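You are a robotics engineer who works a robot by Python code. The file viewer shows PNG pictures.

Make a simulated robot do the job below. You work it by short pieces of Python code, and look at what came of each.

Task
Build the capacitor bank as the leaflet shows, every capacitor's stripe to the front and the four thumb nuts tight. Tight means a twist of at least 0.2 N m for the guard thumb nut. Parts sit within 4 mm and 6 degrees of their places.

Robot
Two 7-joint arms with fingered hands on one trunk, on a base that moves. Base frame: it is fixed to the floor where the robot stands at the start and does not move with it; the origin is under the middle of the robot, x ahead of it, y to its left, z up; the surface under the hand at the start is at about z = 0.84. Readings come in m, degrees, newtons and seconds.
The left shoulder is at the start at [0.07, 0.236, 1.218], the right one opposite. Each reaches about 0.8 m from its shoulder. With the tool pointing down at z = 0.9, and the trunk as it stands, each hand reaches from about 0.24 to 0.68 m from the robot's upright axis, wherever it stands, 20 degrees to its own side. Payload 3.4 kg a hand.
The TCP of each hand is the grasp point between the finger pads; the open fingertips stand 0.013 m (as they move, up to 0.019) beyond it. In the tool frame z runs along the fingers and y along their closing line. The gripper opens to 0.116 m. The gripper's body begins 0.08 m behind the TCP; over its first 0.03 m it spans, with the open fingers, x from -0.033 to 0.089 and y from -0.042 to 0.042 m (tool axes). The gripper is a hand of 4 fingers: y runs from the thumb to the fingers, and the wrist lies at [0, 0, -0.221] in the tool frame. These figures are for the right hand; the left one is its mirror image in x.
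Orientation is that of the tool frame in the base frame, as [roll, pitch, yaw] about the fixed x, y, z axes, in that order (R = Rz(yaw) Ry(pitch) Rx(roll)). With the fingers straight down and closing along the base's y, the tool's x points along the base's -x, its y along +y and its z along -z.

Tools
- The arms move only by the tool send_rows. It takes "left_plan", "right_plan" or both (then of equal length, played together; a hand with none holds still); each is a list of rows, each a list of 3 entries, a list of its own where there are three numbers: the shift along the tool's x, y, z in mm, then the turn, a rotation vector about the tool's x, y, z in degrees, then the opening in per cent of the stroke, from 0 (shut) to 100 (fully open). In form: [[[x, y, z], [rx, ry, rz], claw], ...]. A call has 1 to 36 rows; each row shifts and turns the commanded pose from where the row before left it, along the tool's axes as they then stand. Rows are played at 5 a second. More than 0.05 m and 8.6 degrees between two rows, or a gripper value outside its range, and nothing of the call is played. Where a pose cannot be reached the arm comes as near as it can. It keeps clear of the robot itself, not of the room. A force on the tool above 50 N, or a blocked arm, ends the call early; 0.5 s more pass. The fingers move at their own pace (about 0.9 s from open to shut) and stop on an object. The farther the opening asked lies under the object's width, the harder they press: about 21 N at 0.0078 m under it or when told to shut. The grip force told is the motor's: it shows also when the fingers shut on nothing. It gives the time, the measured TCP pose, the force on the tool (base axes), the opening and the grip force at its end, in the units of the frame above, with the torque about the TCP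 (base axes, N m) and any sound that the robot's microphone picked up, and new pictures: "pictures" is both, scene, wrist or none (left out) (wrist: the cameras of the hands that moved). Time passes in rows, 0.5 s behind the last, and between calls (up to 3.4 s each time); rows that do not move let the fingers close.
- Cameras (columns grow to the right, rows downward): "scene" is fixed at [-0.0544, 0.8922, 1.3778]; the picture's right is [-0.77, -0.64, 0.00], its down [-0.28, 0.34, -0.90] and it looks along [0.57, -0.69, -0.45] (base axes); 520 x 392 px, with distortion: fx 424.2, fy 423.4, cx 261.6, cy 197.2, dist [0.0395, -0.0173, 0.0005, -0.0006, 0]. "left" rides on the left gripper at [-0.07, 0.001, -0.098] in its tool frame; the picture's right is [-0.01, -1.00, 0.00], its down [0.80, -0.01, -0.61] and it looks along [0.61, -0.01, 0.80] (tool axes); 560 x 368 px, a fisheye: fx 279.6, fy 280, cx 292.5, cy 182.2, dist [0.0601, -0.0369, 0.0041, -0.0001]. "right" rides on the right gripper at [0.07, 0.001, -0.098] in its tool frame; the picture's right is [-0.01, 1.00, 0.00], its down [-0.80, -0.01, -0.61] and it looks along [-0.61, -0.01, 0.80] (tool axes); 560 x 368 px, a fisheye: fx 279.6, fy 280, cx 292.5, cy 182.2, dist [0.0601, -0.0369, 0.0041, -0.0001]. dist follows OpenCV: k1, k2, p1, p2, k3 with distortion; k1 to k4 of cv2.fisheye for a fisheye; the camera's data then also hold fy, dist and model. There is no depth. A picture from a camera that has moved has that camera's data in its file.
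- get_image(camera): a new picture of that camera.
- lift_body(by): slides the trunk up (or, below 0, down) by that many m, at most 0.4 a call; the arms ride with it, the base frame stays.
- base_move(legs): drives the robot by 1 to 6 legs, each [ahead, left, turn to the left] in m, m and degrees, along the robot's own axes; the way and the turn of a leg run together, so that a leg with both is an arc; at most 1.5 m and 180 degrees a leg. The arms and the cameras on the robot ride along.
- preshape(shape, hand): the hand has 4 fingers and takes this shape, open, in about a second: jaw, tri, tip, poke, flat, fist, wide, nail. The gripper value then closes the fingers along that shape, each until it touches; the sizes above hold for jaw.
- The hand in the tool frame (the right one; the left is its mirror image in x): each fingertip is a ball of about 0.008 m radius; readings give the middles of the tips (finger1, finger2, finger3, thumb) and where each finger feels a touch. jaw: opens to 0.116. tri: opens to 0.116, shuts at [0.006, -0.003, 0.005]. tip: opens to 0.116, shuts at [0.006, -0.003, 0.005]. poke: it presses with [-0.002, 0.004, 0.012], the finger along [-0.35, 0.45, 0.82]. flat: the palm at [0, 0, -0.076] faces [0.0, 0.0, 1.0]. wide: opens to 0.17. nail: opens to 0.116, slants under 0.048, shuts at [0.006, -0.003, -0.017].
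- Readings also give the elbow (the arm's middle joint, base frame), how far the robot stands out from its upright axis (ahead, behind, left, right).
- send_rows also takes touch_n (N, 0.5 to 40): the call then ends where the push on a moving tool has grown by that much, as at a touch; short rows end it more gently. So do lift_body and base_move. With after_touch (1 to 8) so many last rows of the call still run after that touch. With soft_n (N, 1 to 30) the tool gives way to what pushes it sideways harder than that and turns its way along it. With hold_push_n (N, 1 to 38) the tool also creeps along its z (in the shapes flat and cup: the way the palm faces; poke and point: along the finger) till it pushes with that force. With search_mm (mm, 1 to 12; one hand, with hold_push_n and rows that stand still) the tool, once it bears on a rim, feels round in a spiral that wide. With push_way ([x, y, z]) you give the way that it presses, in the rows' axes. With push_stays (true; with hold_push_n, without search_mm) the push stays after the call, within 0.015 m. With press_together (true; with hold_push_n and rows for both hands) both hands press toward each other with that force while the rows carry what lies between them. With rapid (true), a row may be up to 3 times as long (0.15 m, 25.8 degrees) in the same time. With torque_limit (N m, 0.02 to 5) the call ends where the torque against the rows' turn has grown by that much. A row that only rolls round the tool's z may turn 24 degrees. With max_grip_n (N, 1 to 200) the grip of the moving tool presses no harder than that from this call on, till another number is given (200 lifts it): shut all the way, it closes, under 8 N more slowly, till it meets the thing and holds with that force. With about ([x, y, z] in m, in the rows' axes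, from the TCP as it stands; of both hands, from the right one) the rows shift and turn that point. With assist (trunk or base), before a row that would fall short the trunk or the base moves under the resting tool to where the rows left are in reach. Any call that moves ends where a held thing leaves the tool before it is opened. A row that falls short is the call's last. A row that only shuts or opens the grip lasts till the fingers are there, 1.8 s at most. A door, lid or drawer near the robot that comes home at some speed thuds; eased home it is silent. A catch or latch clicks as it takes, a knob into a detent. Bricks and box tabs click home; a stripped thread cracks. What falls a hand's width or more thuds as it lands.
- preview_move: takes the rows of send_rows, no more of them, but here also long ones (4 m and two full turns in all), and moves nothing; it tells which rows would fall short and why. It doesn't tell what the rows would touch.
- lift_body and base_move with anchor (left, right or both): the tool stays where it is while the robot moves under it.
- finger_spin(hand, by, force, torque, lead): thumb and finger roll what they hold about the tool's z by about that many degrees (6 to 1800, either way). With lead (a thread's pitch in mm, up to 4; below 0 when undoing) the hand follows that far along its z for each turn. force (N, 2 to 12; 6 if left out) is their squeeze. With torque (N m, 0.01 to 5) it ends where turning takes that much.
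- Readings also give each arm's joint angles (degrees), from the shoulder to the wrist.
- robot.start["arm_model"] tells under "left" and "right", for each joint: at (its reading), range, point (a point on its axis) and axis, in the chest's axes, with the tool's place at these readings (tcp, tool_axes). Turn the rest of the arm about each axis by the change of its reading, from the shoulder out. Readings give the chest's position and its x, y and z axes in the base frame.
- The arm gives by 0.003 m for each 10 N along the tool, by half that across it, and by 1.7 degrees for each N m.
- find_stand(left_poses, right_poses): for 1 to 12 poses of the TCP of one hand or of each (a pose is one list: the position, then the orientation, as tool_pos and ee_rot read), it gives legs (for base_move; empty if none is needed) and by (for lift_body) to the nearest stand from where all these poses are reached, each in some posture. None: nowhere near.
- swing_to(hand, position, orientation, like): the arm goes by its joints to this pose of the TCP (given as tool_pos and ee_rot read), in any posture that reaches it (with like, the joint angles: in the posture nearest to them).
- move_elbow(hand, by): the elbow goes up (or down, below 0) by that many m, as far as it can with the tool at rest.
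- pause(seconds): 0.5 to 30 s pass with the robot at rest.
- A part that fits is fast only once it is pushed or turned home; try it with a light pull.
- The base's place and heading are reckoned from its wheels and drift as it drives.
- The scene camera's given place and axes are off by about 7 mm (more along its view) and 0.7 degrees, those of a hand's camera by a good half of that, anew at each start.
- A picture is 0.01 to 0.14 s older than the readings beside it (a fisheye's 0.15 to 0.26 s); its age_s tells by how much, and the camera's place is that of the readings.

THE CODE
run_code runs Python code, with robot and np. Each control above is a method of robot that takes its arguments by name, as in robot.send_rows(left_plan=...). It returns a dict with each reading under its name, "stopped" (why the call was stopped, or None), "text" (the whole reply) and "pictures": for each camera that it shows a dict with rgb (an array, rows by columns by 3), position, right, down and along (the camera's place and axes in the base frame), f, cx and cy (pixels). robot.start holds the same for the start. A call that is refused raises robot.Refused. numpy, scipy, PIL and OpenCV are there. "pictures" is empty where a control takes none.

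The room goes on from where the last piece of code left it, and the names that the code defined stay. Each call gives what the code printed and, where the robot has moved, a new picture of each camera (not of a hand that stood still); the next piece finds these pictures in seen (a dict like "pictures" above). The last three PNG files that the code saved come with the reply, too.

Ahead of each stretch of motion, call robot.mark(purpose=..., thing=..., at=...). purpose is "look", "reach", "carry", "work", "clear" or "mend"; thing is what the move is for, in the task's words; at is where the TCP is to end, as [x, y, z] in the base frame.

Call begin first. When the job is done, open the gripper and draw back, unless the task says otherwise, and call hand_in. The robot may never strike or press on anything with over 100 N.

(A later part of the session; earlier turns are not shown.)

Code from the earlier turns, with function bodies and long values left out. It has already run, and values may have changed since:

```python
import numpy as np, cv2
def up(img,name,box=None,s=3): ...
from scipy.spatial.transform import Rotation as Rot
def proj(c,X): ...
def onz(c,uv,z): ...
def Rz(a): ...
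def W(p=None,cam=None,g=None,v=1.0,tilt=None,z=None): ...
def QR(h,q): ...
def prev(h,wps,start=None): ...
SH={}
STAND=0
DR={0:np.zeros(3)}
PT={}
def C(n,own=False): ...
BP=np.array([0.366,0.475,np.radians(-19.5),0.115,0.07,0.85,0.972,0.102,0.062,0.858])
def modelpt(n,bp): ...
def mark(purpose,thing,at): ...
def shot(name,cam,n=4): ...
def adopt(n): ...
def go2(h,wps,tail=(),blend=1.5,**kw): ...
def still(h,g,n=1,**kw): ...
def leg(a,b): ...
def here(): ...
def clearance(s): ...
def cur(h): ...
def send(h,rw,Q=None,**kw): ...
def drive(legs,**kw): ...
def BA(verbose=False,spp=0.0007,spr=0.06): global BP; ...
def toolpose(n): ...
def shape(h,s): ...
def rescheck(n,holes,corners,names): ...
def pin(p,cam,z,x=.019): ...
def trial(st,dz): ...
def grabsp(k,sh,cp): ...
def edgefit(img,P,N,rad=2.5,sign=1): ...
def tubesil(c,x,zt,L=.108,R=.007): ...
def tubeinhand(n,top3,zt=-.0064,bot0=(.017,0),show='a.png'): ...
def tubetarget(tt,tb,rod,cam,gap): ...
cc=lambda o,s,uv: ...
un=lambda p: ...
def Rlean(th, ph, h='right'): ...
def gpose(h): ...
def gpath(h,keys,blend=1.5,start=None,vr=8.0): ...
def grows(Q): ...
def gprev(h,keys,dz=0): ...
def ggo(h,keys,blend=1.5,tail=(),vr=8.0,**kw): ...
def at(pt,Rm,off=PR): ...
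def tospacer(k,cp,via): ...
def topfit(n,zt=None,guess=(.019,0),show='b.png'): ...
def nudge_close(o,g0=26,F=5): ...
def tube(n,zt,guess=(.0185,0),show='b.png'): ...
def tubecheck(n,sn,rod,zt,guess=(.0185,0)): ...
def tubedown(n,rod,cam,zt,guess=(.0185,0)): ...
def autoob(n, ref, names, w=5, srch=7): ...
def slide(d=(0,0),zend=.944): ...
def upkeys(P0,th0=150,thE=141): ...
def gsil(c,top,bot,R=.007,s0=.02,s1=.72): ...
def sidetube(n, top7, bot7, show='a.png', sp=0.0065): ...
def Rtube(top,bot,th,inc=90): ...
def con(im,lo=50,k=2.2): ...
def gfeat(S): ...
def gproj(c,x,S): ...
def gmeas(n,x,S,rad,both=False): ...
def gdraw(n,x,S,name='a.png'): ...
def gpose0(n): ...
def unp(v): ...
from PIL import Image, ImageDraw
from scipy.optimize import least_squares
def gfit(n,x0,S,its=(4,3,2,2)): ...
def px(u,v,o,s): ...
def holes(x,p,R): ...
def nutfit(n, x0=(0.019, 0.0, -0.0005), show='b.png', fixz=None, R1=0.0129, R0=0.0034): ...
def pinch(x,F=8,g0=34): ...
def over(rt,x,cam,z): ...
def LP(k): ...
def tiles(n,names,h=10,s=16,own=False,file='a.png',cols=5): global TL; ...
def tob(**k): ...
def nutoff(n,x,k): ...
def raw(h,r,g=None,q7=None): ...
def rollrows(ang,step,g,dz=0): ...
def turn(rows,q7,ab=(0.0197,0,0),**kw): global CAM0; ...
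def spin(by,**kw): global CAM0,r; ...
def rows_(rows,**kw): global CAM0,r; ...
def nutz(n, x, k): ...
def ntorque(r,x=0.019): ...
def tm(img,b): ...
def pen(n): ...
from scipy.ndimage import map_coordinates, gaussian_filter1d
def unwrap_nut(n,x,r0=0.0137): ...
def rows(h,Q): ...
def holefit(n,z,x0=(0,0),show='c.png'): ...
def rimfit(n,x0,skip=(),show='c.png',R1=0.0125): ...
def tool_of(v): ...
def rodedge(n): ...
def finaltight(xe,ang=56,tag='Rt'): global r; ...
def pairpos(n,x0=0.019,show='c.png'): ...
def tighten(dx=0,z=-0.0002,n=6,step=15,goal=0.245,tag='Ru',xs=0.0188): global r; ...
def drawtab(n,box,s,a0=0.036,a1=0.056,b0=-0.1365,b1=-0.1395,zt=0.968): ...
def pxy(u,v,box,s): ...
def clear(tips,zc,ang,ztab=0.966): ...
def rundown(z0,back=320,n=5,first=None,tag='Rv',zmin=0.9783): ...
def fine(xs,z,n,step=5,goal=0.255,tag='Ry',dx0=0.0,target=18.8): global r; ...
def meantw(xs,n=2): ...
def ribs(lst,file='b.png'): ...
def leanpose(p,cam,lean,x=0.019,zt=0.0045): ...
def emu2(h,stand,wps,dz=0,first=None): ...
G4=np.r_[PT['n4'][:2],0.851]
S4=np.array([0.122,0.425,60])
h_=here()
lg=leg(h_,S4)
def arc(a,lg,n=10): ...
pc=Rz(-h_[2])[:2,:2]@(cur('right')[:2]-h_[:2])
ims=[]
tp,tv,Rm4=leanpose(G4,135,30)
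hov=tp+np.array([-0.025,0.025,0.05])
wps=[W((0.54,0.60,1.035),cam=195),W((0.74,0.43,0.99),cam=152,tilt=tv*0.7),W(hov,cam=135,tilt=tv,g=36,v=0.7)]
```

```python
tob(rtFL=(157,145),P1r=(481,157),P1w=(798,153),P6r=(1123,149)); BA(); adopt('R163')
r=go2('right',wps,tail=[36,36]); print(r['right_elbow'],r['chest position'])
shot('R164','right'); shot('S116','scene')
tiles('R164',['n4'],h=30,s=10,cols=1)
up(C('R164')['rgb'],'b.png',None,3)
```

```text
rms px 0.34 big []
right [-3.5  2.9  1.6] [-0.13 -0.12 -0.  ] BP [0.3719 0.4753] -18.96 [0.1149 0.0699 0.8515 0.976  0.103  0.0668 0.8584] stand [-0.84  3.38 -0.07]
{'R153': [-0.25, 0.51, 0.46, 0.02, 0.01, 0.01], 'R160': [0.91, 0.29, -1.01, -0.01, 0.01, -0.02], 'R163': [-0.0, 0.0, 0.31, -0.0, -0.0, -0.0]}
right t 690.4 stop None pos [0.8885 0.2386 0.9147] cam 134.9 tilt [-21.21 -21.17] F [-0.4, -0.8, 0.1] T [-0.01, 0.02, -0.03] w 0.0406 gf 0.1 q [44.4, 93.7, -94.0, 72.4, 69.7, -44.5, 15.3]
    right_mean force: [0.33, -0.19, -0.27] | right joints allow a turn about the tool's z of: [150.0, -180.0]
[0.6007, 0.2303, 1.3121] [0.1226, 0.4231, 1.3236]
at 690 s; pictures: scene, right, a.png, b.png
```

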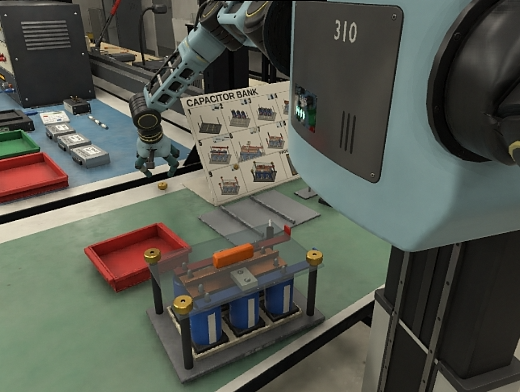

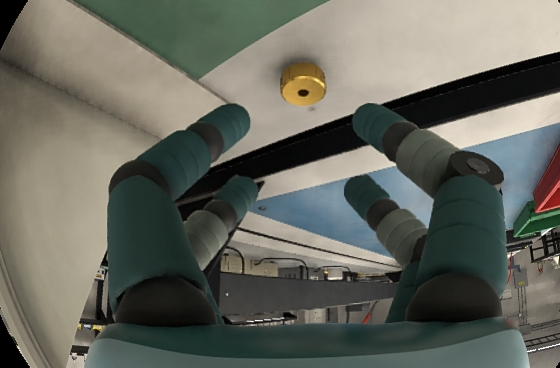

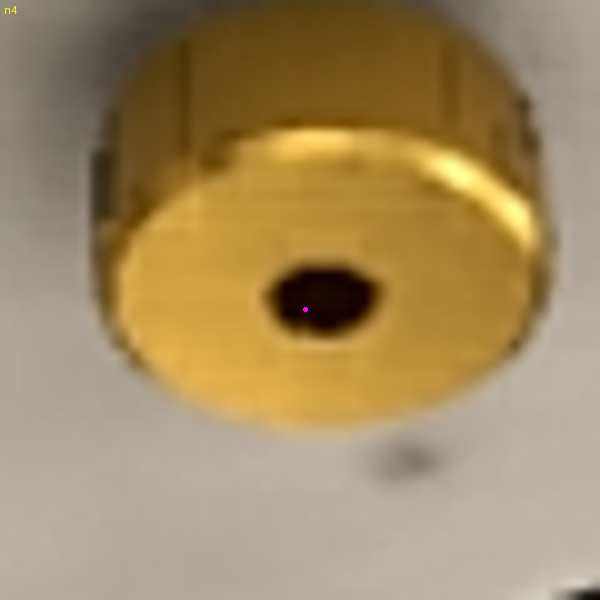

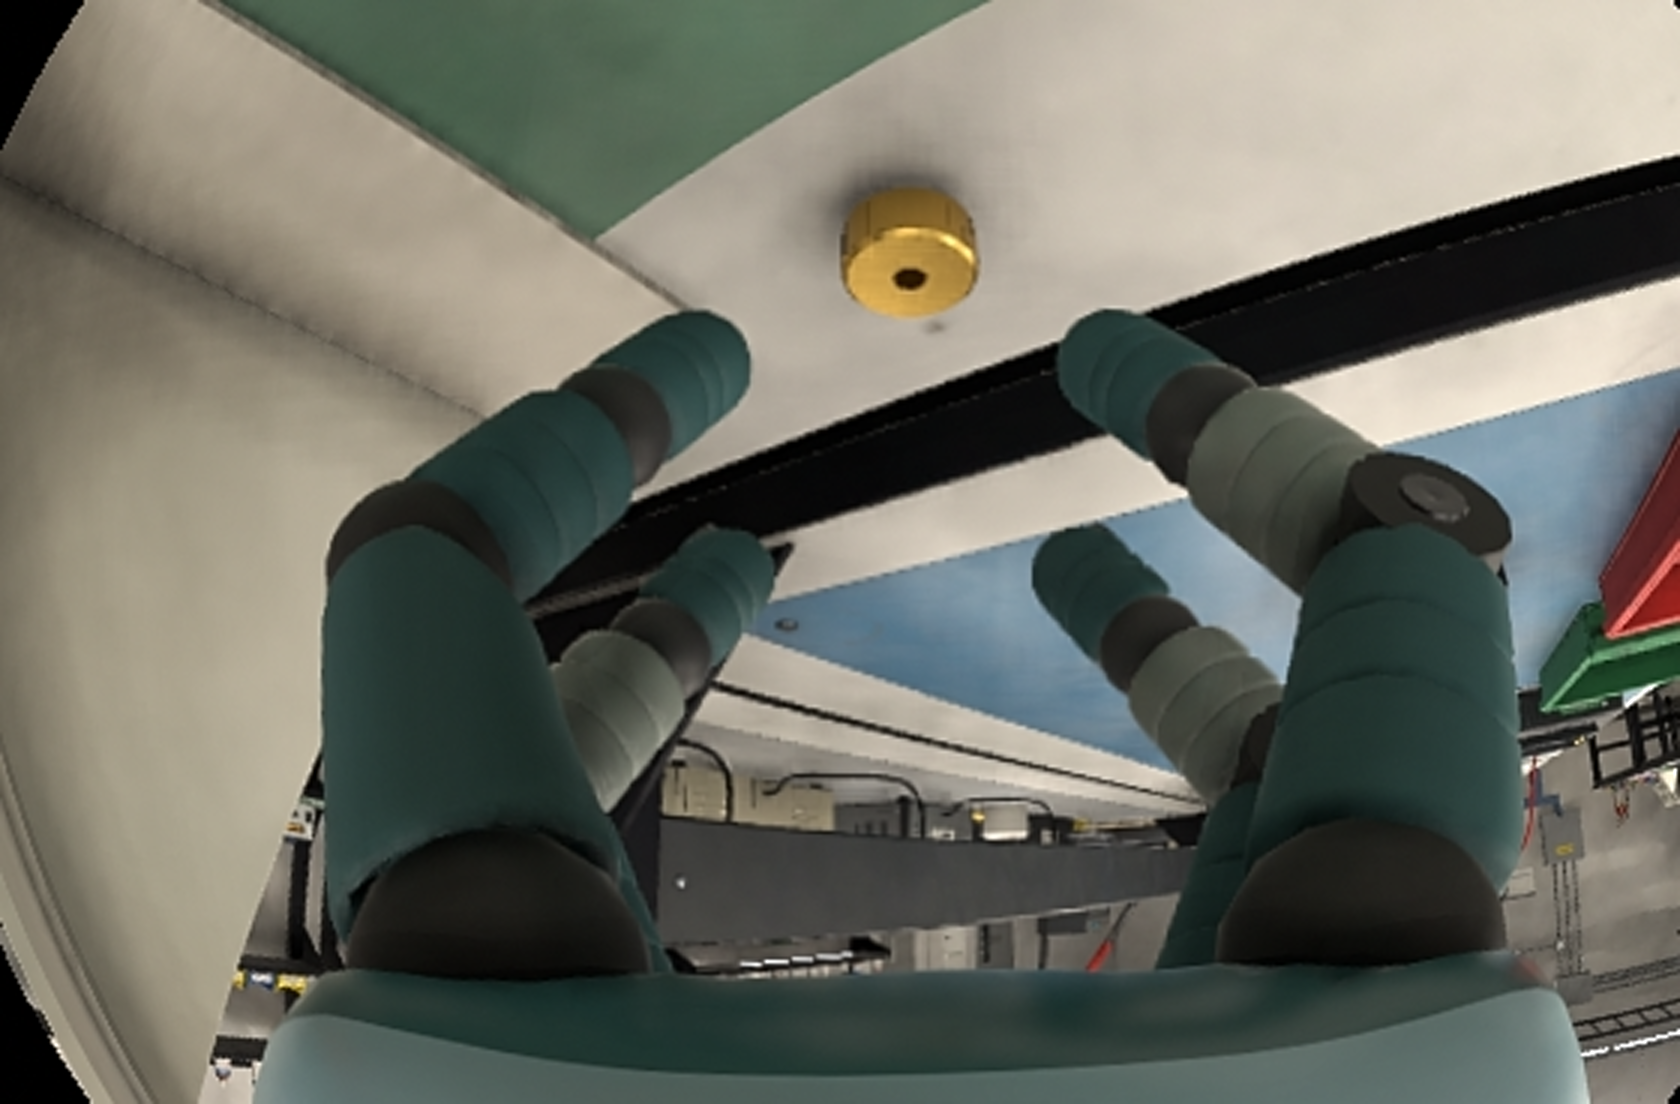

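```python
tob(n4=(322,300)); BA(); adopt('R164'); print(PT['n4'])
def nutw(n,P0,Rn=np.eye(3),fixz=True,show='c.png',tilt=False,rimw=0.3):
    c=C(n); img=c['rgb'].astype(float); g=img[...,0]-0.5*img[...,2]
    from scipy.ndimage import gaussian_filter
    g=gaussian_filter(g,0.5); th=np.radians(np.arange(0,360,10))
    def circ(y,r_):
        Rq=Rot.from_rotvec([y[3],y[4],0]).as_matrix()@Rn; return np.array([proj(c,y[:3]+Rq@np.array([r_*np.cos(t),r_*np.sin(t),0])) for t in th])
    u0=proj(c,np.array(P0)); gg=gaussian_filter(g,2.5)-gaussian_filter(g,7)
    sub=gg[int(u0[1])-9:int(u0[1])+10,int(u0[0])-9:int(u0[0])+10]; iy,ix=np.unravel_index(sub.argmin(),sub.shape)
    y=np.r_[onz(c,(int(u0[0])-9+ix,int(u0[1])-9+iy),P0[2]),0,0,0.0033]
    for rad in (2.5,1.5,1.2):
        P=circ(y,y[5]); N=circ(y,y[5]+0.0005)-P; N/=np.linalg.norm(N,axis=1)[:,None]; s=np.linspace(-rad-.5,rad+.5,41)
        tg=np.array([p+s[np.gradient(map_coordinates(g,[p[1]+s*nn[1],p[0]+s*nn[0]],order=1)).argmax()]*nn for p,nn in zip(P,N)])
        f=lambda y:np.r_[((circ(y,y[5])-tg)*N).sum(1),y[3:5]/1e-5,(y[2]-P0[2])/1e-6]
        y=least_squares(f,y,loss='soft_l1',f_scale=0.3,x_scale=[1e-3]*3+[.03,.03,1e-3]).x
    if show:
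        u=proj(c,y[:3]); o=(int(u[0])-60,max(0,int(u[1])-65))
        im=Image.fromarray(c['rgb'][o[1]:o[1]+110,o[0]:o[0]+120]).resize((120*8,110*8),Image.BICUBIC); dr=ImageDraw.Draw(im)
        yb=y.copy(); yb[:3]-=Rn[:,2]*0.0152
        for p in np.r_[circ(y,0.0125),circ(y,y[5]),circ(yb,0.0133)]:
            q=(p+0.5-o)*8; dr.ellipse([q[0]-1.5,q[1]-1.5,q[0]+1.5,q[1]+1.5],fill='magenta')
        im.save(show)
    p,R=toolpose(n); print(n,'top world',y[:3].round(4),'tool',(R.T@(y[:3]-p)*1e3).round(2),'R0',round(y[5]*1e3,2)); return y[:3]
N4=nutw('R164',PT['n4'],show=None)
tp,tv,Rm4=leanpose(np.r_[N4[:2],0.8515],135,30)
r=go2('right',[W(tp+[-0.003,0.003,0.018],cam=135,tilt=tv,g=34,v=0.4),W(tp,v=0.2)],tail=[33,33,33],touch_n=4); print(r['right_elbow'])
shot('R165','right'); N4=nutw('R165',N4)
p,R=toolpose('R165'); pc_=p+R@np.array([0.019,0,0.0045]); print('pair centre',pc_.round(4),'nut-pair',((N4-pc_)*1e3).round(2))
```

```text
rms px 0.33 big []
right [-3.5  2.9  1.7] [-0.13 -0.12 -0.  ] BP [0.3719 0.4753] -18.96 [0.1149 0.0699 0.8514 0.976  0.103  0.0668 0.8584] stand [-1.    3.56 -0.14]
{'R160': [0.91, 0.29, -1.01, -0.01, 0.01, -0.02], 'R163': [-0.03, 0.13, 0.29, -0.0, -0.01, 0.01], 'R164': [0.03, -0.13, 0.12, -0.0, -0.0, -0.0]}
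[0.90429719 0.22389185 0.85583949]
R164 top world [0.904  0.2241 0.8558] tool [11.23  2.33 61.08] R0 2.93
right t 694.1 stop None pos [0.9141 0.214  0.8653] cam 134.9 tilt [-21.22 -21.17] F [0.0, -0.4, 0.7] T [-0.03, 0.0, 0.02] w 0.0374 gf 0.1 q [38.4, 80.3, -96.7, 48.9, 84.6, -35.4, 2.6]
    right_mean force: [0.24, 0.02, 0.19] | right joints allow a turn about the tool's z of: [170.0, -170.0]
[0.6151, 0.2697, 1.2636]
R165 top world [0.9033 0.2237 0.8558] tool [17.51 -0.86  0.74] R0 3.18
pair centre [0.9043 0.2239 0.8518] nut-pair [-1.02 -0.19  4.01]
at 694 s; pictures: scene, right, c.png
```

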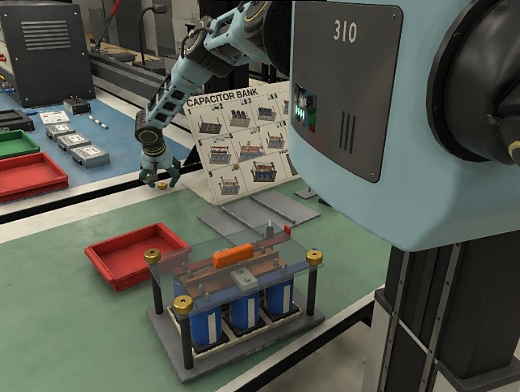

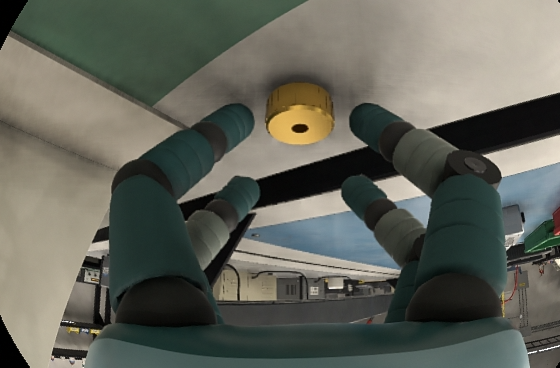

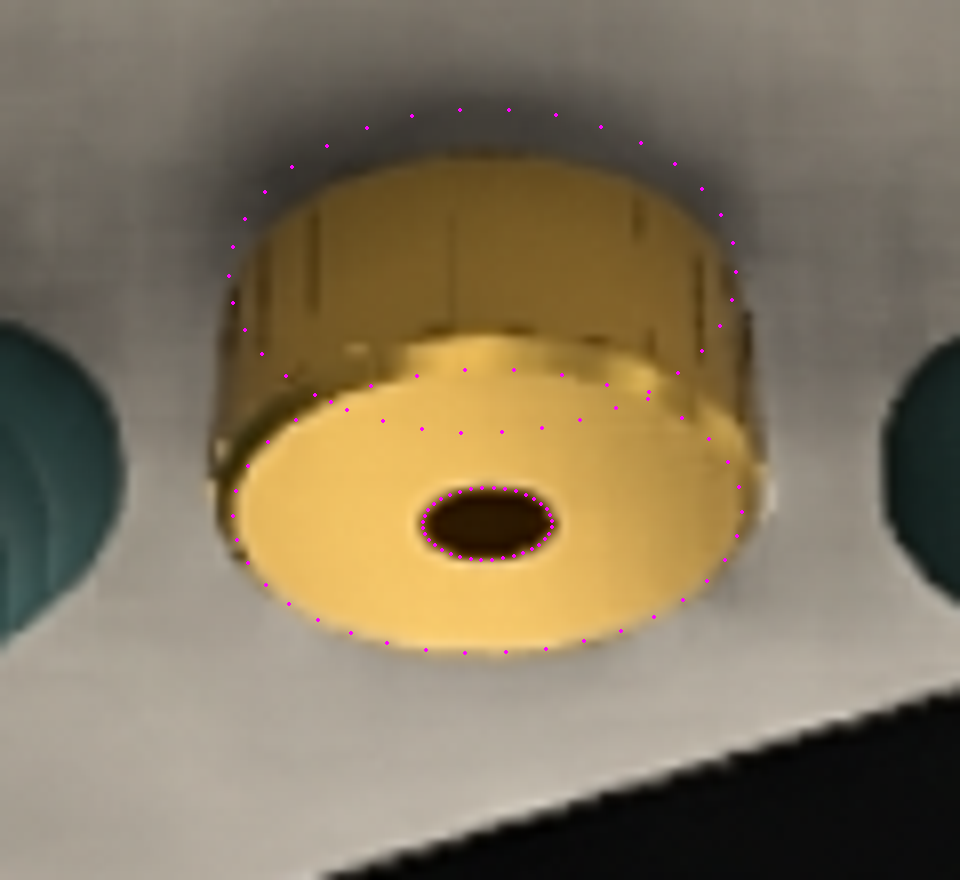

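```python
p0=cur('right'); d=N4-pc_
r=go2('right',[W((p0[0]+d[0],p0[1]+d[1],p0[2]-0.0005),tilt=tv,g=30,v=0.2)],tail=[30,30,30])
shot('R166','right'); N4=nutw('R166',N4,show=None)
p,R=toolpose('R166'); pc_=p+R@np.array([0.019,0,0.0045]); print('nut-pair',((N4-pc_)*1e3).round(2))
if np.linalg.norm((N4-pc_)[:2])<0.0014:
    r=still('right',0,5,max_grip_n=8); print(r['right_fingertips'])
    shot('R167','right'); N4=nutw('R167',N4,show='b.png')
    p,R=toolpose('R167'); X4=R.T@(N4-p); A4=R.T@np.array([0,0,1.]); RN4=R.T.copy()
    rt=modelpt('rtBR',BP); mark('carry','thumb nut',[rt[0],rt[1],0.99])
    p0=cur('right'); r=go2('right',[W((p0[0]-0.002,p0[1]+0.002,p0[2]+0.013),tilt=tv,v=0.15)],tail=[0,0])
    shot('R168','right'); p,R=toolpose('R168'); nutw('R168',p+R@X4,R@RN4)
```

```text
right t 695.3 stop None pos [0.9132 0.2138 0.8648] cam 134.9 tilt [-21.22 -21.16] F [-0.5, 0.5, 0.2] T [0.01, 0.0, 0.01] w 0.0344 gf 0.1 q [38.4, 80.3, -96.7, 49.3, 84.1, -35.4, 3.2]
    right_mean force: [0.2, -0.21, -0.08] | right joints allow a turn about the tool's z of: [170.0, -170.0]
R166 top world [0.904  0.2224 0.8558] tool [15.44 -0.6   1.42] R0 3.22
nut-pair [ 0.67 -1.52  4.45]
at 695 s; pictures: scene, right
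```

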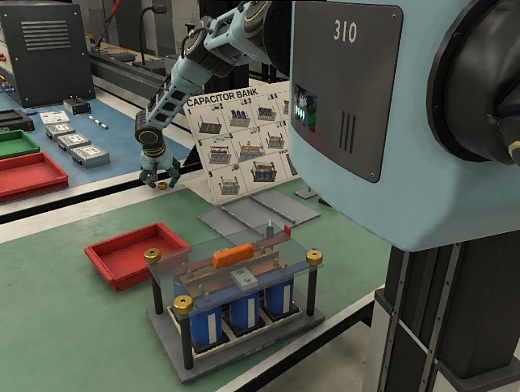

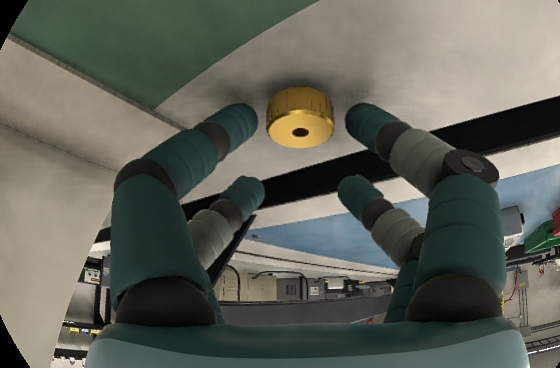

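```python
def rimw(n,P0,Rn=np.eye(3),R1=0.0125,free_tilt=False,show=None,skip=None):
    c=C(n); img=c['rgb'].astype(float); g=img[...,0]-img[...,2]
    from scipy.ndimage import gaussian_filter
    g=gaussian_filter(g,0.5); th=np.radians(np.arange(0,360,6))
    def circ(y,r_,dz=0):
        Rq=Rot.from_rotvec([y[3],y[4],0]).as_matrix()@Rn; return np.array([proj(c,y[:3]+Rq@np.array([r_*np.cos(t),r_*np.sin(t),dz])) for t in th])
    y=np.r_[P0,0,0,0.0033]; ctr=proj(c,np.array(P0)); P=circ(y,R1); wt=((P-ctr)[:,1]>-3).astype(float)   # far half and the sides only
    if skip is not None: wt*=skip(P-ctr)
    for rad in (2,1.3,1.0):
        T=[]
        for r_,sg in ((R1,-1),(y[5],1)):
            P=circ(y,r_); Tn=np.roll(P,-1,0)-np.roll(P,1,0); N=np.c_[Tn[:,1],-Tn[:,0]]; N/=np.linalg.norm(N,axis=1)[:,None]; N*=np.sign(((P-P.mean(0))*N).sum(1))[:,None]
            s=np.linspace(-rad-.3,rad+.3,41)
            T.append((np.array([p+s[(sg*np.gradient(map_coordinates(g,[p[1]+s*nn[1],p[0]+s*nn[0]],order=1))).argmax()]*nn for p,nn in zip(P,N)]),N))
        f=lambda y:np.r_[((circ(y,R1)-T[0][0])*T[0][1]).sum(1)*wt,((circ(y,y[5])-T[1][0])*T[1][1]).sum(1)*.6,y[3:5]/(0.1 if free_tilt else 1e-5)]
        y=least_squares(f,y,loss='soft_l1',f_scale=0.3,x_scale=[1e-3]*3+[.03,.03,1e-3]).x
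    p,R=toolpose(n); pc_=p+R@np.array([0.019,0,0.0045]); print(n,'top',y[:3].round(4),'nut-pair',((y[:3]-pc_)*1e3).round(2),'tilt',np.degrees(y[3:5]).round(1),'reading',SH[n]['st']['right_tool_pos'])
    return y
for n_ in ('R164','R165','R166'): rimw(n_,nutw(n_,N4,show=None))
nutw('R166',N4,show='c.png')
```

```text
R164 top world [0.904  0.2241 0.8558] tool [11.23  2.33 61.08] R0 2.93
R164 top [0.9038 0.2245 0.856 ] nut-pair [ 26.08 -22.78 -45.02] tilt [-0.  0.] reading [0.8878, 0.2357, 0.9154]
R165 top world [0.9033 0.2237 0.8558] tool [17.51 -0.86  0.74] R0 3.18
R165 top [0.9027 0.2244 0.8564] nut-pair [-1.62  0.52  4.55] tilt [-0.  0.] reading [0.916, 0.2121, 0.8672]
R166 top world [0.904  0.2224 0.8558] tool [15.44 -0.6   1.42] R0 3.22
R166 top [0.9033 0.223  0.8564] nut-pair [ 0.   -0.91  5.  ] tilt [ 0. -0.] reading [0.9142, 0.2133, 0.8652]
R166 top world [0.904  0.2224 0.8558] tool [15.44 -0.6   1.42] R0 3.22
at 695 s; pictures: c.png
```

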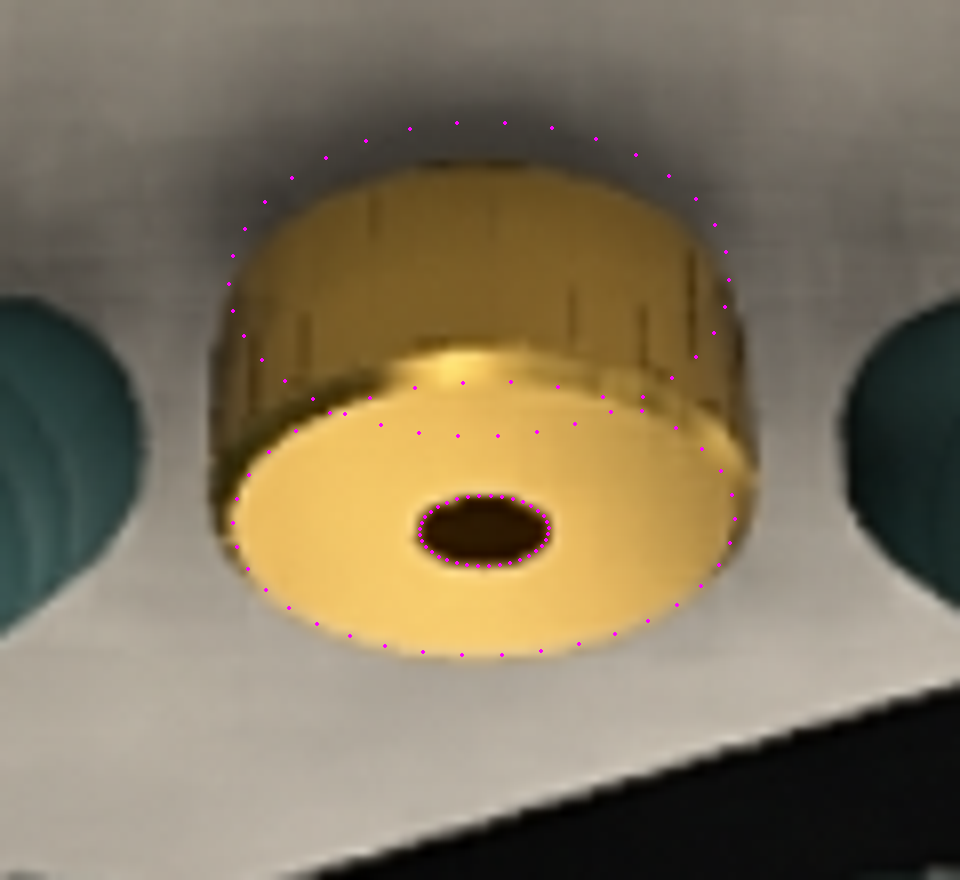

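```python
r=still('right',0,6,max_grip_n=8); print(r['right_fingertips'])
shot('R167','right'); N4=nutw('R167',np.r_[N4[:2],0.8562],show='b.png')
p,R=toolpose('R167'); X4=R.T@(N4-p); RN4=R.T.copy()
rt=modelpt('rtBR',BP); mark('carry','thumb nut',[rt[0],rt[1],0.99])
p0=cur('right'); r=go2('right',[W((p0[0]-0.002,p0[1]+0.002,p0[2]+0.013),tilt=tv,v=0.15)],tail=[0,0])
shot('R168','right'); p,R=toolpose('R168'); nutw('R168',p+R@X4,R@RN4)
```

```text
right t 697.4 stop None pos [0.9132 0.2139 0.8648] cam 134.8 tilt [-21.22 -21.13] F [0.6, 0.1, -0.2] T [-0.01, -0.01, 0.01] w 0.0161 gf 8.3 q [38.2, 80.1, -96.7, 49.0, 84.4, -35.2, 3.0]
    right_mean force: [-0.17, -0.14, 0.02] | right_touch: [[0.0177, 0.0147, 0.0038], -, -, [0.0195, -0.012, 0.0033]] | right joints allow a turn about the tool's z of: [170.0, -170.0]
[[0.0191, 0.0201, 0.0042], [-0.0195, 0.0057, 0.0044], [-0.0185, -0.006, 0.0044], [0.0195, -0.0171, 0.0041]]
R167 top world [0.906  0.2235 0.8562] tool [14.83  1.71  1.35] R0 3.28
right t 698.7 stop None pos [0.9112 0.2157 0.8778] cam 134.8 tilt [-21.22 -21.16] F [-0.4, -0.2, -0.6] T [0.02, -0.03, 0.01] w 0.0151 gf 7.9 q [39.7, 83.8, -96.0, 54.5, 80.7, -37.0, 5.8]
    right_mean force: [0.12, 0.37, -0.41] | right_touch: [[0.0184, 0.0149, 0.004], -, -, [0.0189, -0.0108, 0.0043]] | right joints allow a turn about the tool's z of: [160.0, -170.0]
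R168 top world [0.9039 0.2259 0.869 ] tool [15.03  2.05  1.24] R0 3.05
at 699 s; pictures: scene, right, b.png, c.png
```

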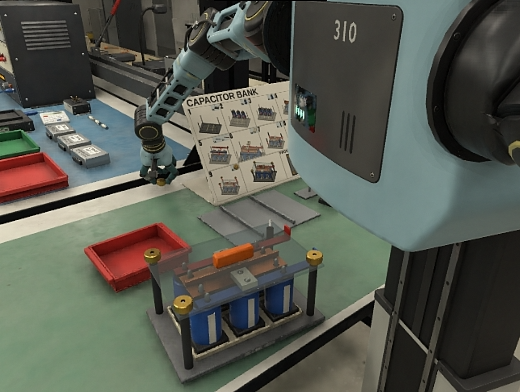

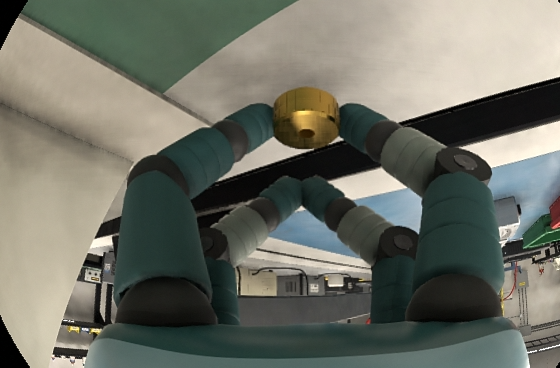

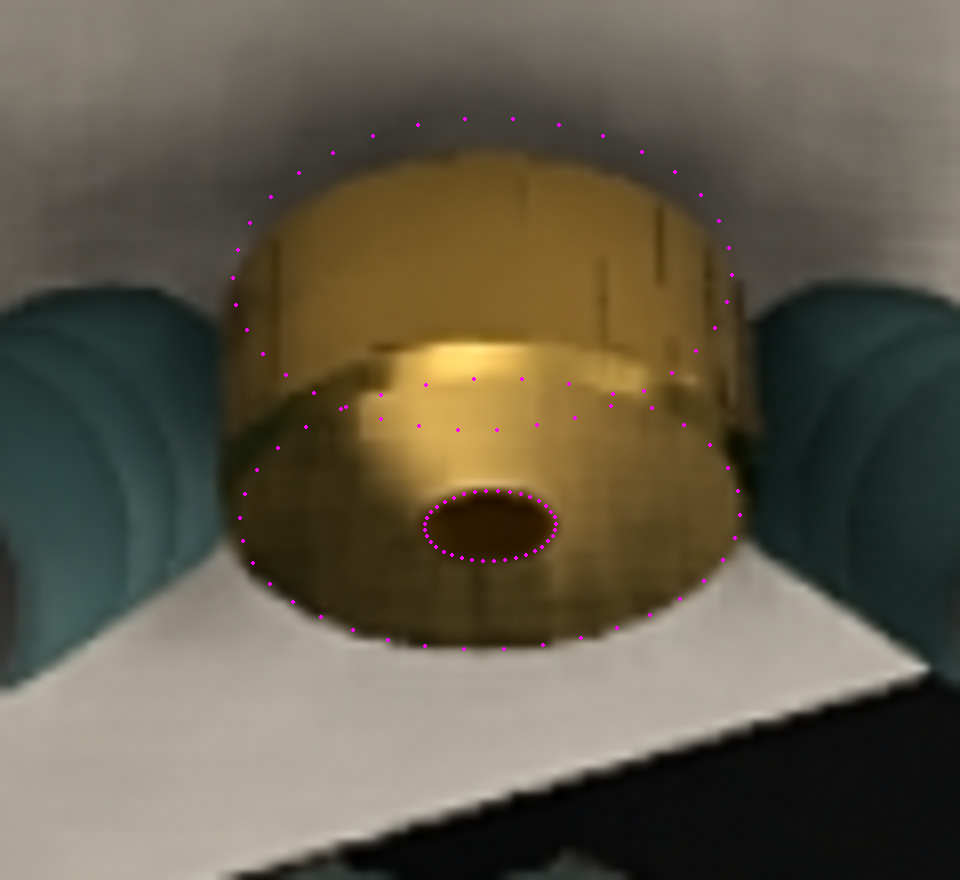

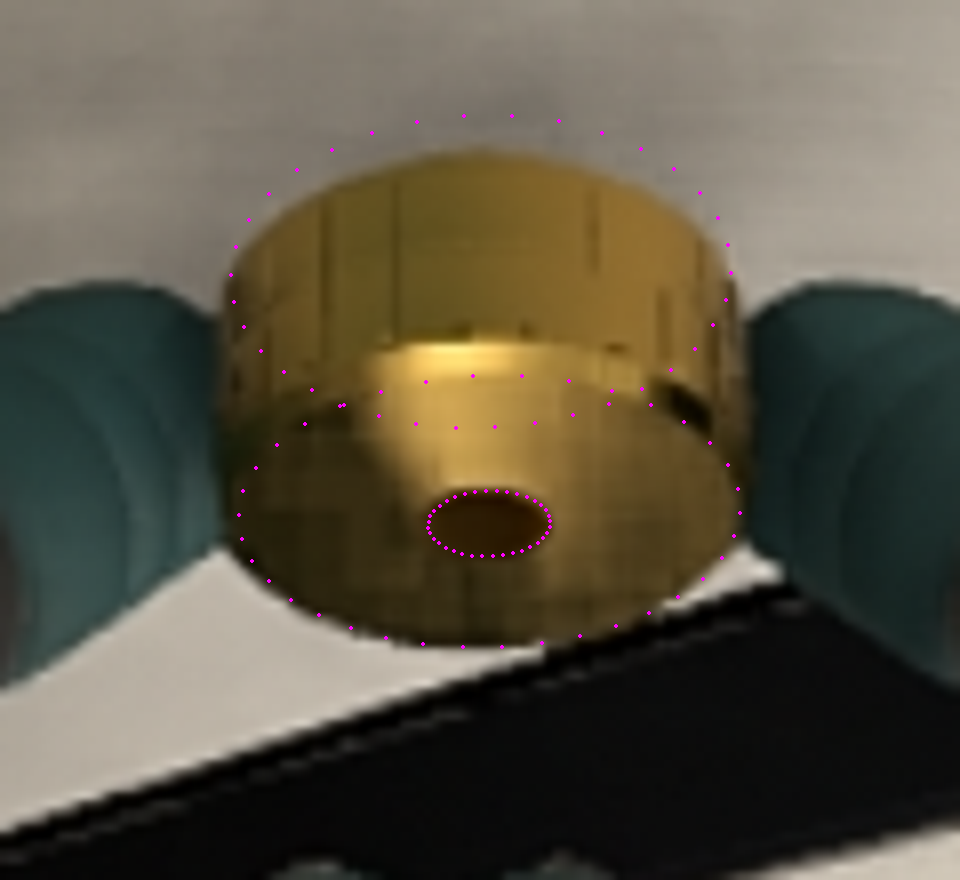

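```python
print(here(), cur('right'))
```

```text
[ 0.12021576  0.42584826 59.3575378 ] [  0.91116114   0.21567877   0.87758853 134.79889802 -21.22069727
 -21.16254274   0.        ]
at 699 s; pictures: none, as the robot has not moved
```

```python
shot('S117','scene',4); shot('R169','right',4)
Image.fromarray(C('S117')['rgb']).resize((1040,784),Image.BICUBIC).save('a.png')
Image.fromarray(C('R169')['rgb']).resize((1120,736),Image.BICUBIC).save('b.png')
print(DR)
```

```text
{0: array([0., 0., 0.]), 1: array([-0.00119944,  0.00133619, -0.00014067]), 2: array([-0.00075329,  0.00306785,  0.00159398]), 3: array([-0.00081698,  0.00217403, -0.0024972 ]), 4: array([-0.00075154,  0.00158147,  0.00169472]), 5: array([-0.00099961,  0.00356061, -0.00248643])}
at 699 s; pictures: a.png, b.png
```

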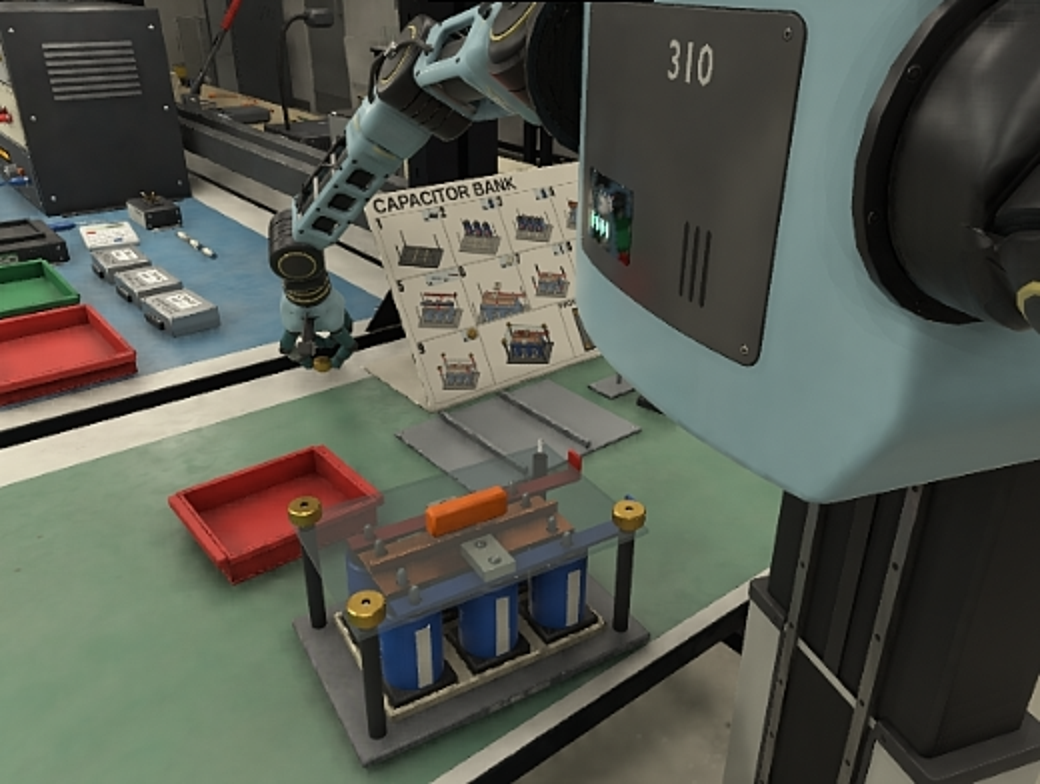

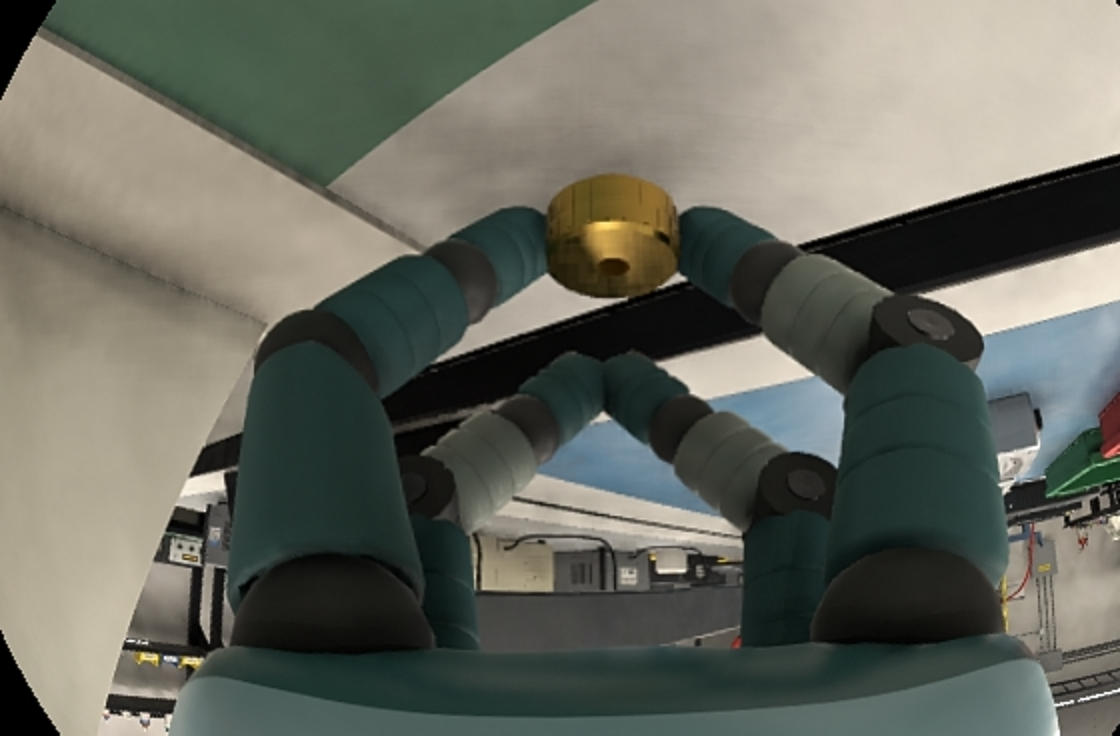

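```python
q0=cur('right'); R0_=QR('right',q0); pc0=q0[:3]+R0_@np.array([0.019,0,0.0045]); print('pair centre',pc0)
rt=modelpt('rtBR',BP); print(rt)
stc=np.array([-0.10,0.30,here()[2]]); dxy=here()[:2]-stc[:2]
from scipy.interpolate import CubicSpline, PchipInterpolator
def leanpath(pts,cams,ts,N,lean=30,g=0):
    s=np.linspace(0,1,N+1); 
    # eased time
    v=np.minimum(np.minimum((np.arange(N)+0.5)/3,1),np.minimum((N-np.arange(N)-0.5)/3,1)); s=np.r_[0,np.cumsum(v)]/v.sum()
    Pp=PchipInterpolator(ts,np.array(pts))(s); Cc=PchipInterpolator(ts,np.array(cams))(s); Q=[]
    for p,c in zip(Pp,Cc):
        t_,tv_,_=leanpose(p,c,lean); Q.append(np.r_[t_,c,tv_,g])
    return np.array(Q)
camE=275
pts=[pc0,pc0+[-0.025,0.025,0.045],[0.80,0.335,0.985],[0.73,0.41,1.02],[rt[0]+dxy[0],rt[1]+dxy[1],1.03]]
cams=[q0[3],q0[3]+1,160,215,camE]
Qc=leanpath(pts,cams,[0,0.14,0.38,0.67,1],32); Qc[0]=q0
rw=rows('right',Qc)
print(max(np.linalg.norm(x[0]) for x in rw),max(np.linalg.norm(x[1]) for x in rw))
print(robot.preview_move(right_plan=rw)['text'])
sh=np.array([0.36,0.365,1.33])
for q in Qc[::3]:
    Rq=QR('right',q); w_=q[:3]-0.221*Rq[:,2]; c_=q[:3]+Rq@np.array([0.089,0,-0.08])
    print(q[:4].round(3),'wrist',w_.round(3),round(np.linalg.norm(w_-sh),3),'cam',c_.round(3))
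```

```text
pair centre [0.9011546  0.22577033 0.864199  ]
[0.40068884 0.34389073 0.9759986 ]
21.911211217091584 7.196936362091859
every row is in reach
right fingertips at the last pose, as now bent (base frame): [[0.6, 0.466, 1.03], [0.611, 0.5, 1.049], [0.623, 0.501, 1.049], [0.637, 0.469, 1.03]]
[  0.911   0.216   0.878 134.799] wrist [0.833 0.294 1.069] 0.545 cam [0.829 0.299 0.902]
[  0.904   0.223   0.894 134.958] wrist [0.825 0.301 1.086] 0.53 cam [0.821 0.306 0.919]
[  0.883   0.245   0.928 136.125] wrist [0.803 0.321 1.119] 0.493 cam [0.798 0.326 0.952]
[  0.852   0.282   0.964 144.2  ] wrist [0.762 0.347 1.156] 0.439 cam [0.757 0.35  0.989]
[  0.818   0.324   0.995 157.628] wrist [0.716 0.366 1.186] 0.384 cam [0.71  0.369 1.02 ]
[  0.793   0.358   1.012 173.77 ] wrist [0.683 0.37  1.204] 0.347 cam [0.676 0.371 1.037]
[  0.769   0.39    1.026 194.648] wrist [0.662 0.362 1.217] 0.322 cam [0.656 0.361 1.05 ]
[  0.741   0.419   1.034 215.448] wrist [0.651 0.355 1.225] 0.309 cam [0.646 0.351 1.058]
[  0.707   0.443   1.038 234.535] wrist [0.643 0.353 1.23 ] 0.3 cam [0.639 0.348 1.063]
[  0.669   0.464   1.042 253.369] wrist [0.637 0.359 1.233] 0.294 cam [0.635 0.352 1.067]
[  0.629   0.481   1.043 270.909] wrist [0.631 0.37  1.235] 0.287 cam [0.631 0.364 1.068]
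at 699 s; pictures: scene
```

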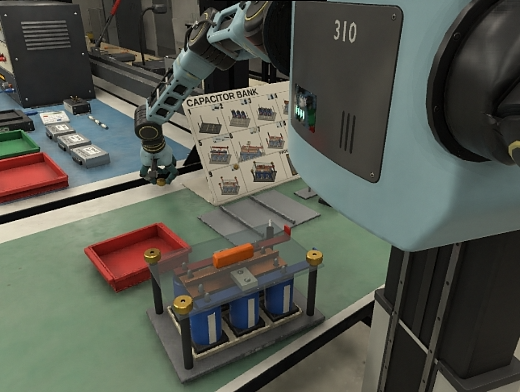

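```python
def pv(Q):
    t=robot.preview_move(right_plan=rows('right',np.array(Q)))['text']; print(t.split('\nright fingertips')[0][:400])
B=np.array([rt[0]+dxy[0],rt[1]+dxy[1],0])
t_,tv_,_=leanpose(B+[0,0,0.9765],camE,30)
base=list(Qc[::3])+[Qc[-1],np.r_[t_,camE,tv_,0]]
pv(base)
for c1 in (275,285,295,305):
    print(c1); pv(base+[np.r_[B+[0,0,0.98],c1,0,0,0]])
for c2 in (-30,-45,-55,-65):
    print(c2); pv(base+[np.r_[B+[0,0,0.98],c,0,0,0] for c in np.linspace(275,c2,9)])
```

```text
every row is in reach
275
every row is in reach
285
every row is in reach
295
every row is in reach
305
every row is in reach
-30
every row is in reach
-45
right hand would fall short: row 21 (row 21: joint 6, 7 at its end (1 is at the shoulder); short by 0.002 m and 17.0 degrees; another posture of the arm reaches the last pose; with assist the robot looks for a place from which the rows are in reach)
-55
right hand would fall short: row 21 (row 21: joint 6, 7 at its end (1 is at the shoulder); short by 0.003 m and 26.0 degrees; another posture of the arm reaches the last pose; with assist the robot looks for a place from which the rows are in reach)
-65
right hand would fall short: row 21 (row 21: joint 6, 7 at its end (1 is at the shoulder); short by 0.002 m and 37.0 degrees; another posture of the arm reaches the last pose; with assist the robot looks for a place from which the rows are in reach)
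at 699 s; pictures: scene
```

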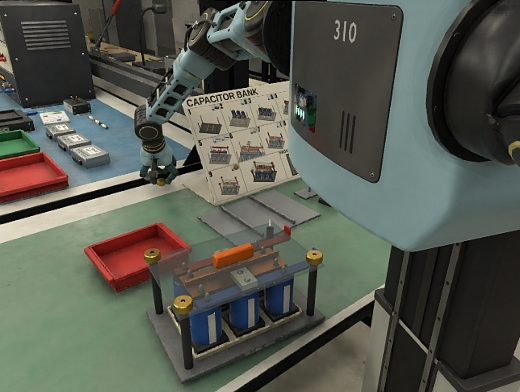

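```python
camE=290
cams=[q0[3],q0[3]+1,162,222,camE]
Qc=leanpath(pts,cams,[0,0.14,0.38,0.67,1],33); Qc[0]=q0
rw=rows('right',Qc); print(max(np.linalg.norm(x[1]) for x in rw))
t=robot.preview_move(right_plan=rw)['text']; print(t[:200])
if t.startswith('every row'):
    tE,_,_=leanpose([rt[0],rt[1],0.9765],camE,30)
    mark('carry','thumb nut',tE)
    r=send('right',rw,Qc)
    shot('R170','right'); p,R=toolpose('R170'); y=nutw('R170',p+R@X4,R@RN4)
    print(r['text'])
```

```text
7.612705498047327
every row is in reach
right fingertips at the last pose, as now bent (base frame): [[0.602, 0.461, 1.03], [0.603, 0.497, 1.049], [0.615, 0.501, 1.049], [0.636, 0.474, 1.03]]
right t 706.6 stop None pos [0.6157 0.4833 1.0433] cam 290.1 tilt [28.16 10.25] F [-0.4, 1.5, -0.9] T [0.05, 0.0, -0.02] w 0.0154 gf 8.0 q [-8.4, 139.7, -53.7, 127.9, 28.1, 27.6, -47.6]
    right_touch: [[0.0176, 0.0155, 0.0036], -, -, [0.0191, -0.0116, 0.003]] | right joints allow a turn about the tool's z of: [230.0, -190.0]
R170 top world [0.6176 0.4707 1.0342] tool [14.92  2.51  1.3 ] R0 3.26
t: 706.6
left_tool_pos: [-0.109, 0.7862, 0.8002]
left_ee_rot: [-179.8, 0.1, -49.1]
left_ft_force: [0.1, 0.3, -0.5]
left_wrist_torque: [0.02, 0.01, 0.01]
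left_grip_width: 0.0474
left_grip_force: 0.1
left_shape: jaw
left_fingertips: [[-0.0187, 0.0305, 0.0041], [0.0194, 0.0315, 0.0033], [0.0195, -0.031, 0.0037], [-0.0195, -0.0314, 0.0039]]
left_joint angles: [-49.4, 40.3, 8.7, 115.0, -144.4, 65.3, -8.1]
left_elbow: [-0.2726, 0.574, 1.1695]
right_tool_pos: [0.616, 0.4817, 1.043]
right_ee_rot: [-179.9, 29.9, -69.7]
right_ft_force: [-0.4, 1.5, -0.9]
right_wrist_torque: [0.05, 0.0, -0.02]
right_grip_width: 0.0154
right_grip_force: 8.0
right_shape: tip
right_fingertips: [[0.0186, 0.0209, 0.0045], [-0.0195, 0.0057, 0.0044], [-0.0185, -0.006, 0.0044], [0.019, -0.016, 0.0035]]
right_touch: [[0.0176, 0.0155, 0.0036], -, -, [0.0191, -0.0116, 0.003]]
right_joint angles: [-8.4, 139.7, -53.7, 127.9, 28.1, 27.6, -47.6]
right_elbow: [0.5537, 0.3053, 1.5137]
right joints allow a turn about the tool's z of: [230.0, -190.0]
trunk travel left (down, up): [-0.831, 0.109]
robot x, y, heading: [0.1214, 0.4244, 59.5]
stands out: [0.343, 0.263, 0.485, 0.53]
chest position: [0.1221, 0.4222, 1.3244]
chest axes: [[0.5025, 0.8646, -0.0006], [-0.8646, 0.5025, 0.0002], [0.0005, 0.0004, 1.0]]
at 707 s; pictures: scene, right, c.png
```

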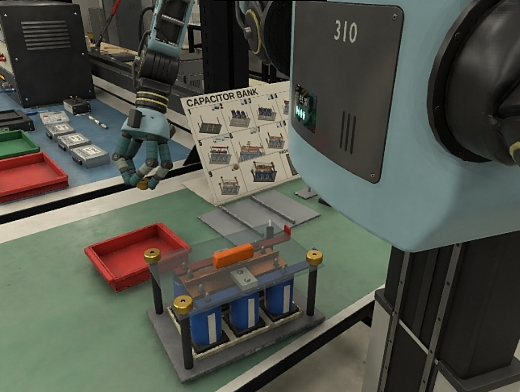

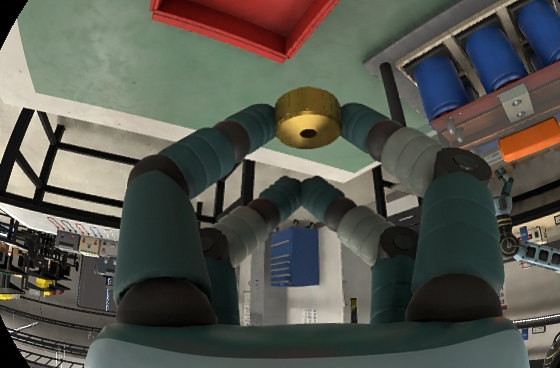

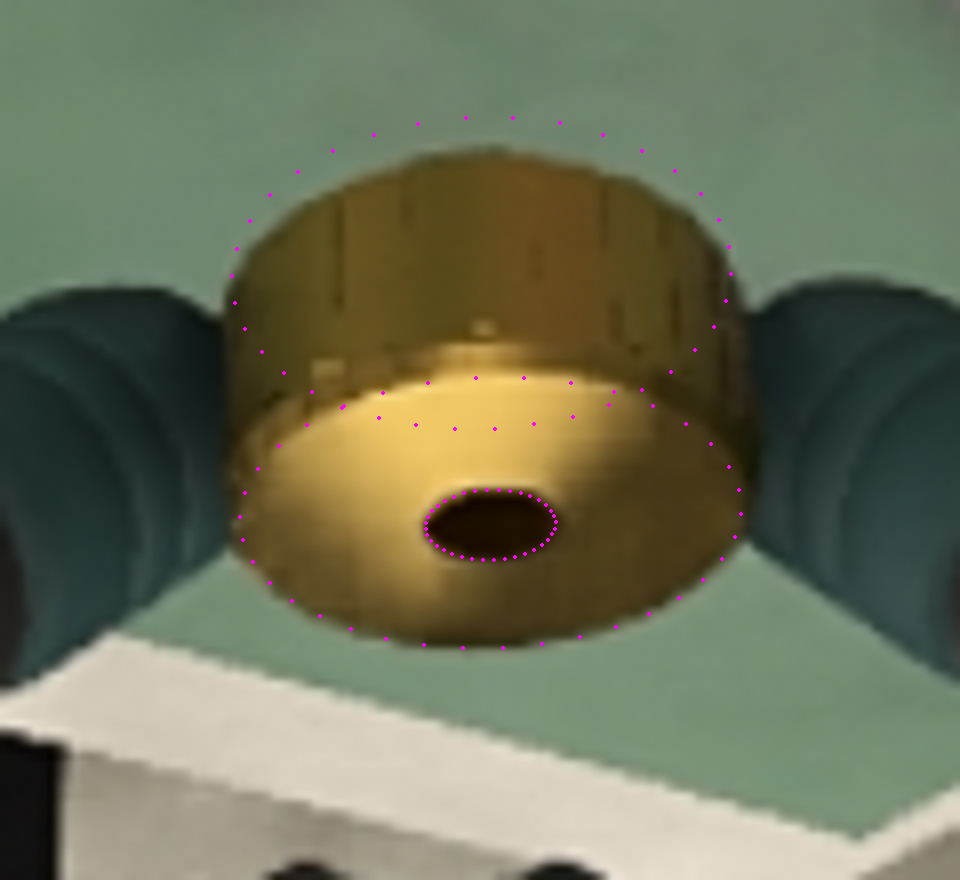

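```python
p,R=toolpose('R170'); pn=p+R@np.array([0.01492,0.00251,0.0013]); h0=here()
tgt=np.r_[h0[:2]+(rt[:2]-pn[:2]),h0[2]]; print(h0,tgt,leg(h0,tgt),clearance(tgt))
r=drive([leg(h0,tgt)]); print(r['text'][:60], r['stopped'], STAND, here(), cur('right'))
shot('R171','right'); shot('S118','scene')
p,R=toolpose('R171'); y=nutw('R171',p+R@X4,R@RN4,show=None)
up(C('R171')['rgb'],'b.png',s=3)
```

```text
[ 0.11986452  0.42534913 59.3575378 ] [-0.09701259  0.29852866 59.3575378 ] [-0.2196, 0.122, 0.0] 0.22169274560316513
stand 6 [-0.0963, 0.2866, 59.8] stop None t 708.9 chest [-0.0972, 0.2846, 1.3248]
[]
t: 708.9
left_tool_pos: [-0.3273, 0.6483, 0.8008]
left_ee_ro None 6 [-0.09897264  0.28819021 59.6575378 ] [  0.39760261   0.34807137   1.0424     290.35739348  28.05674718
  10.2915584    0.        ]
R171 top world [0.4003 0.3355 1.0344] tool [14.98  2.47  1.26] R0 3.25
at 709 s; pictures: scene, right, left, b.png
```

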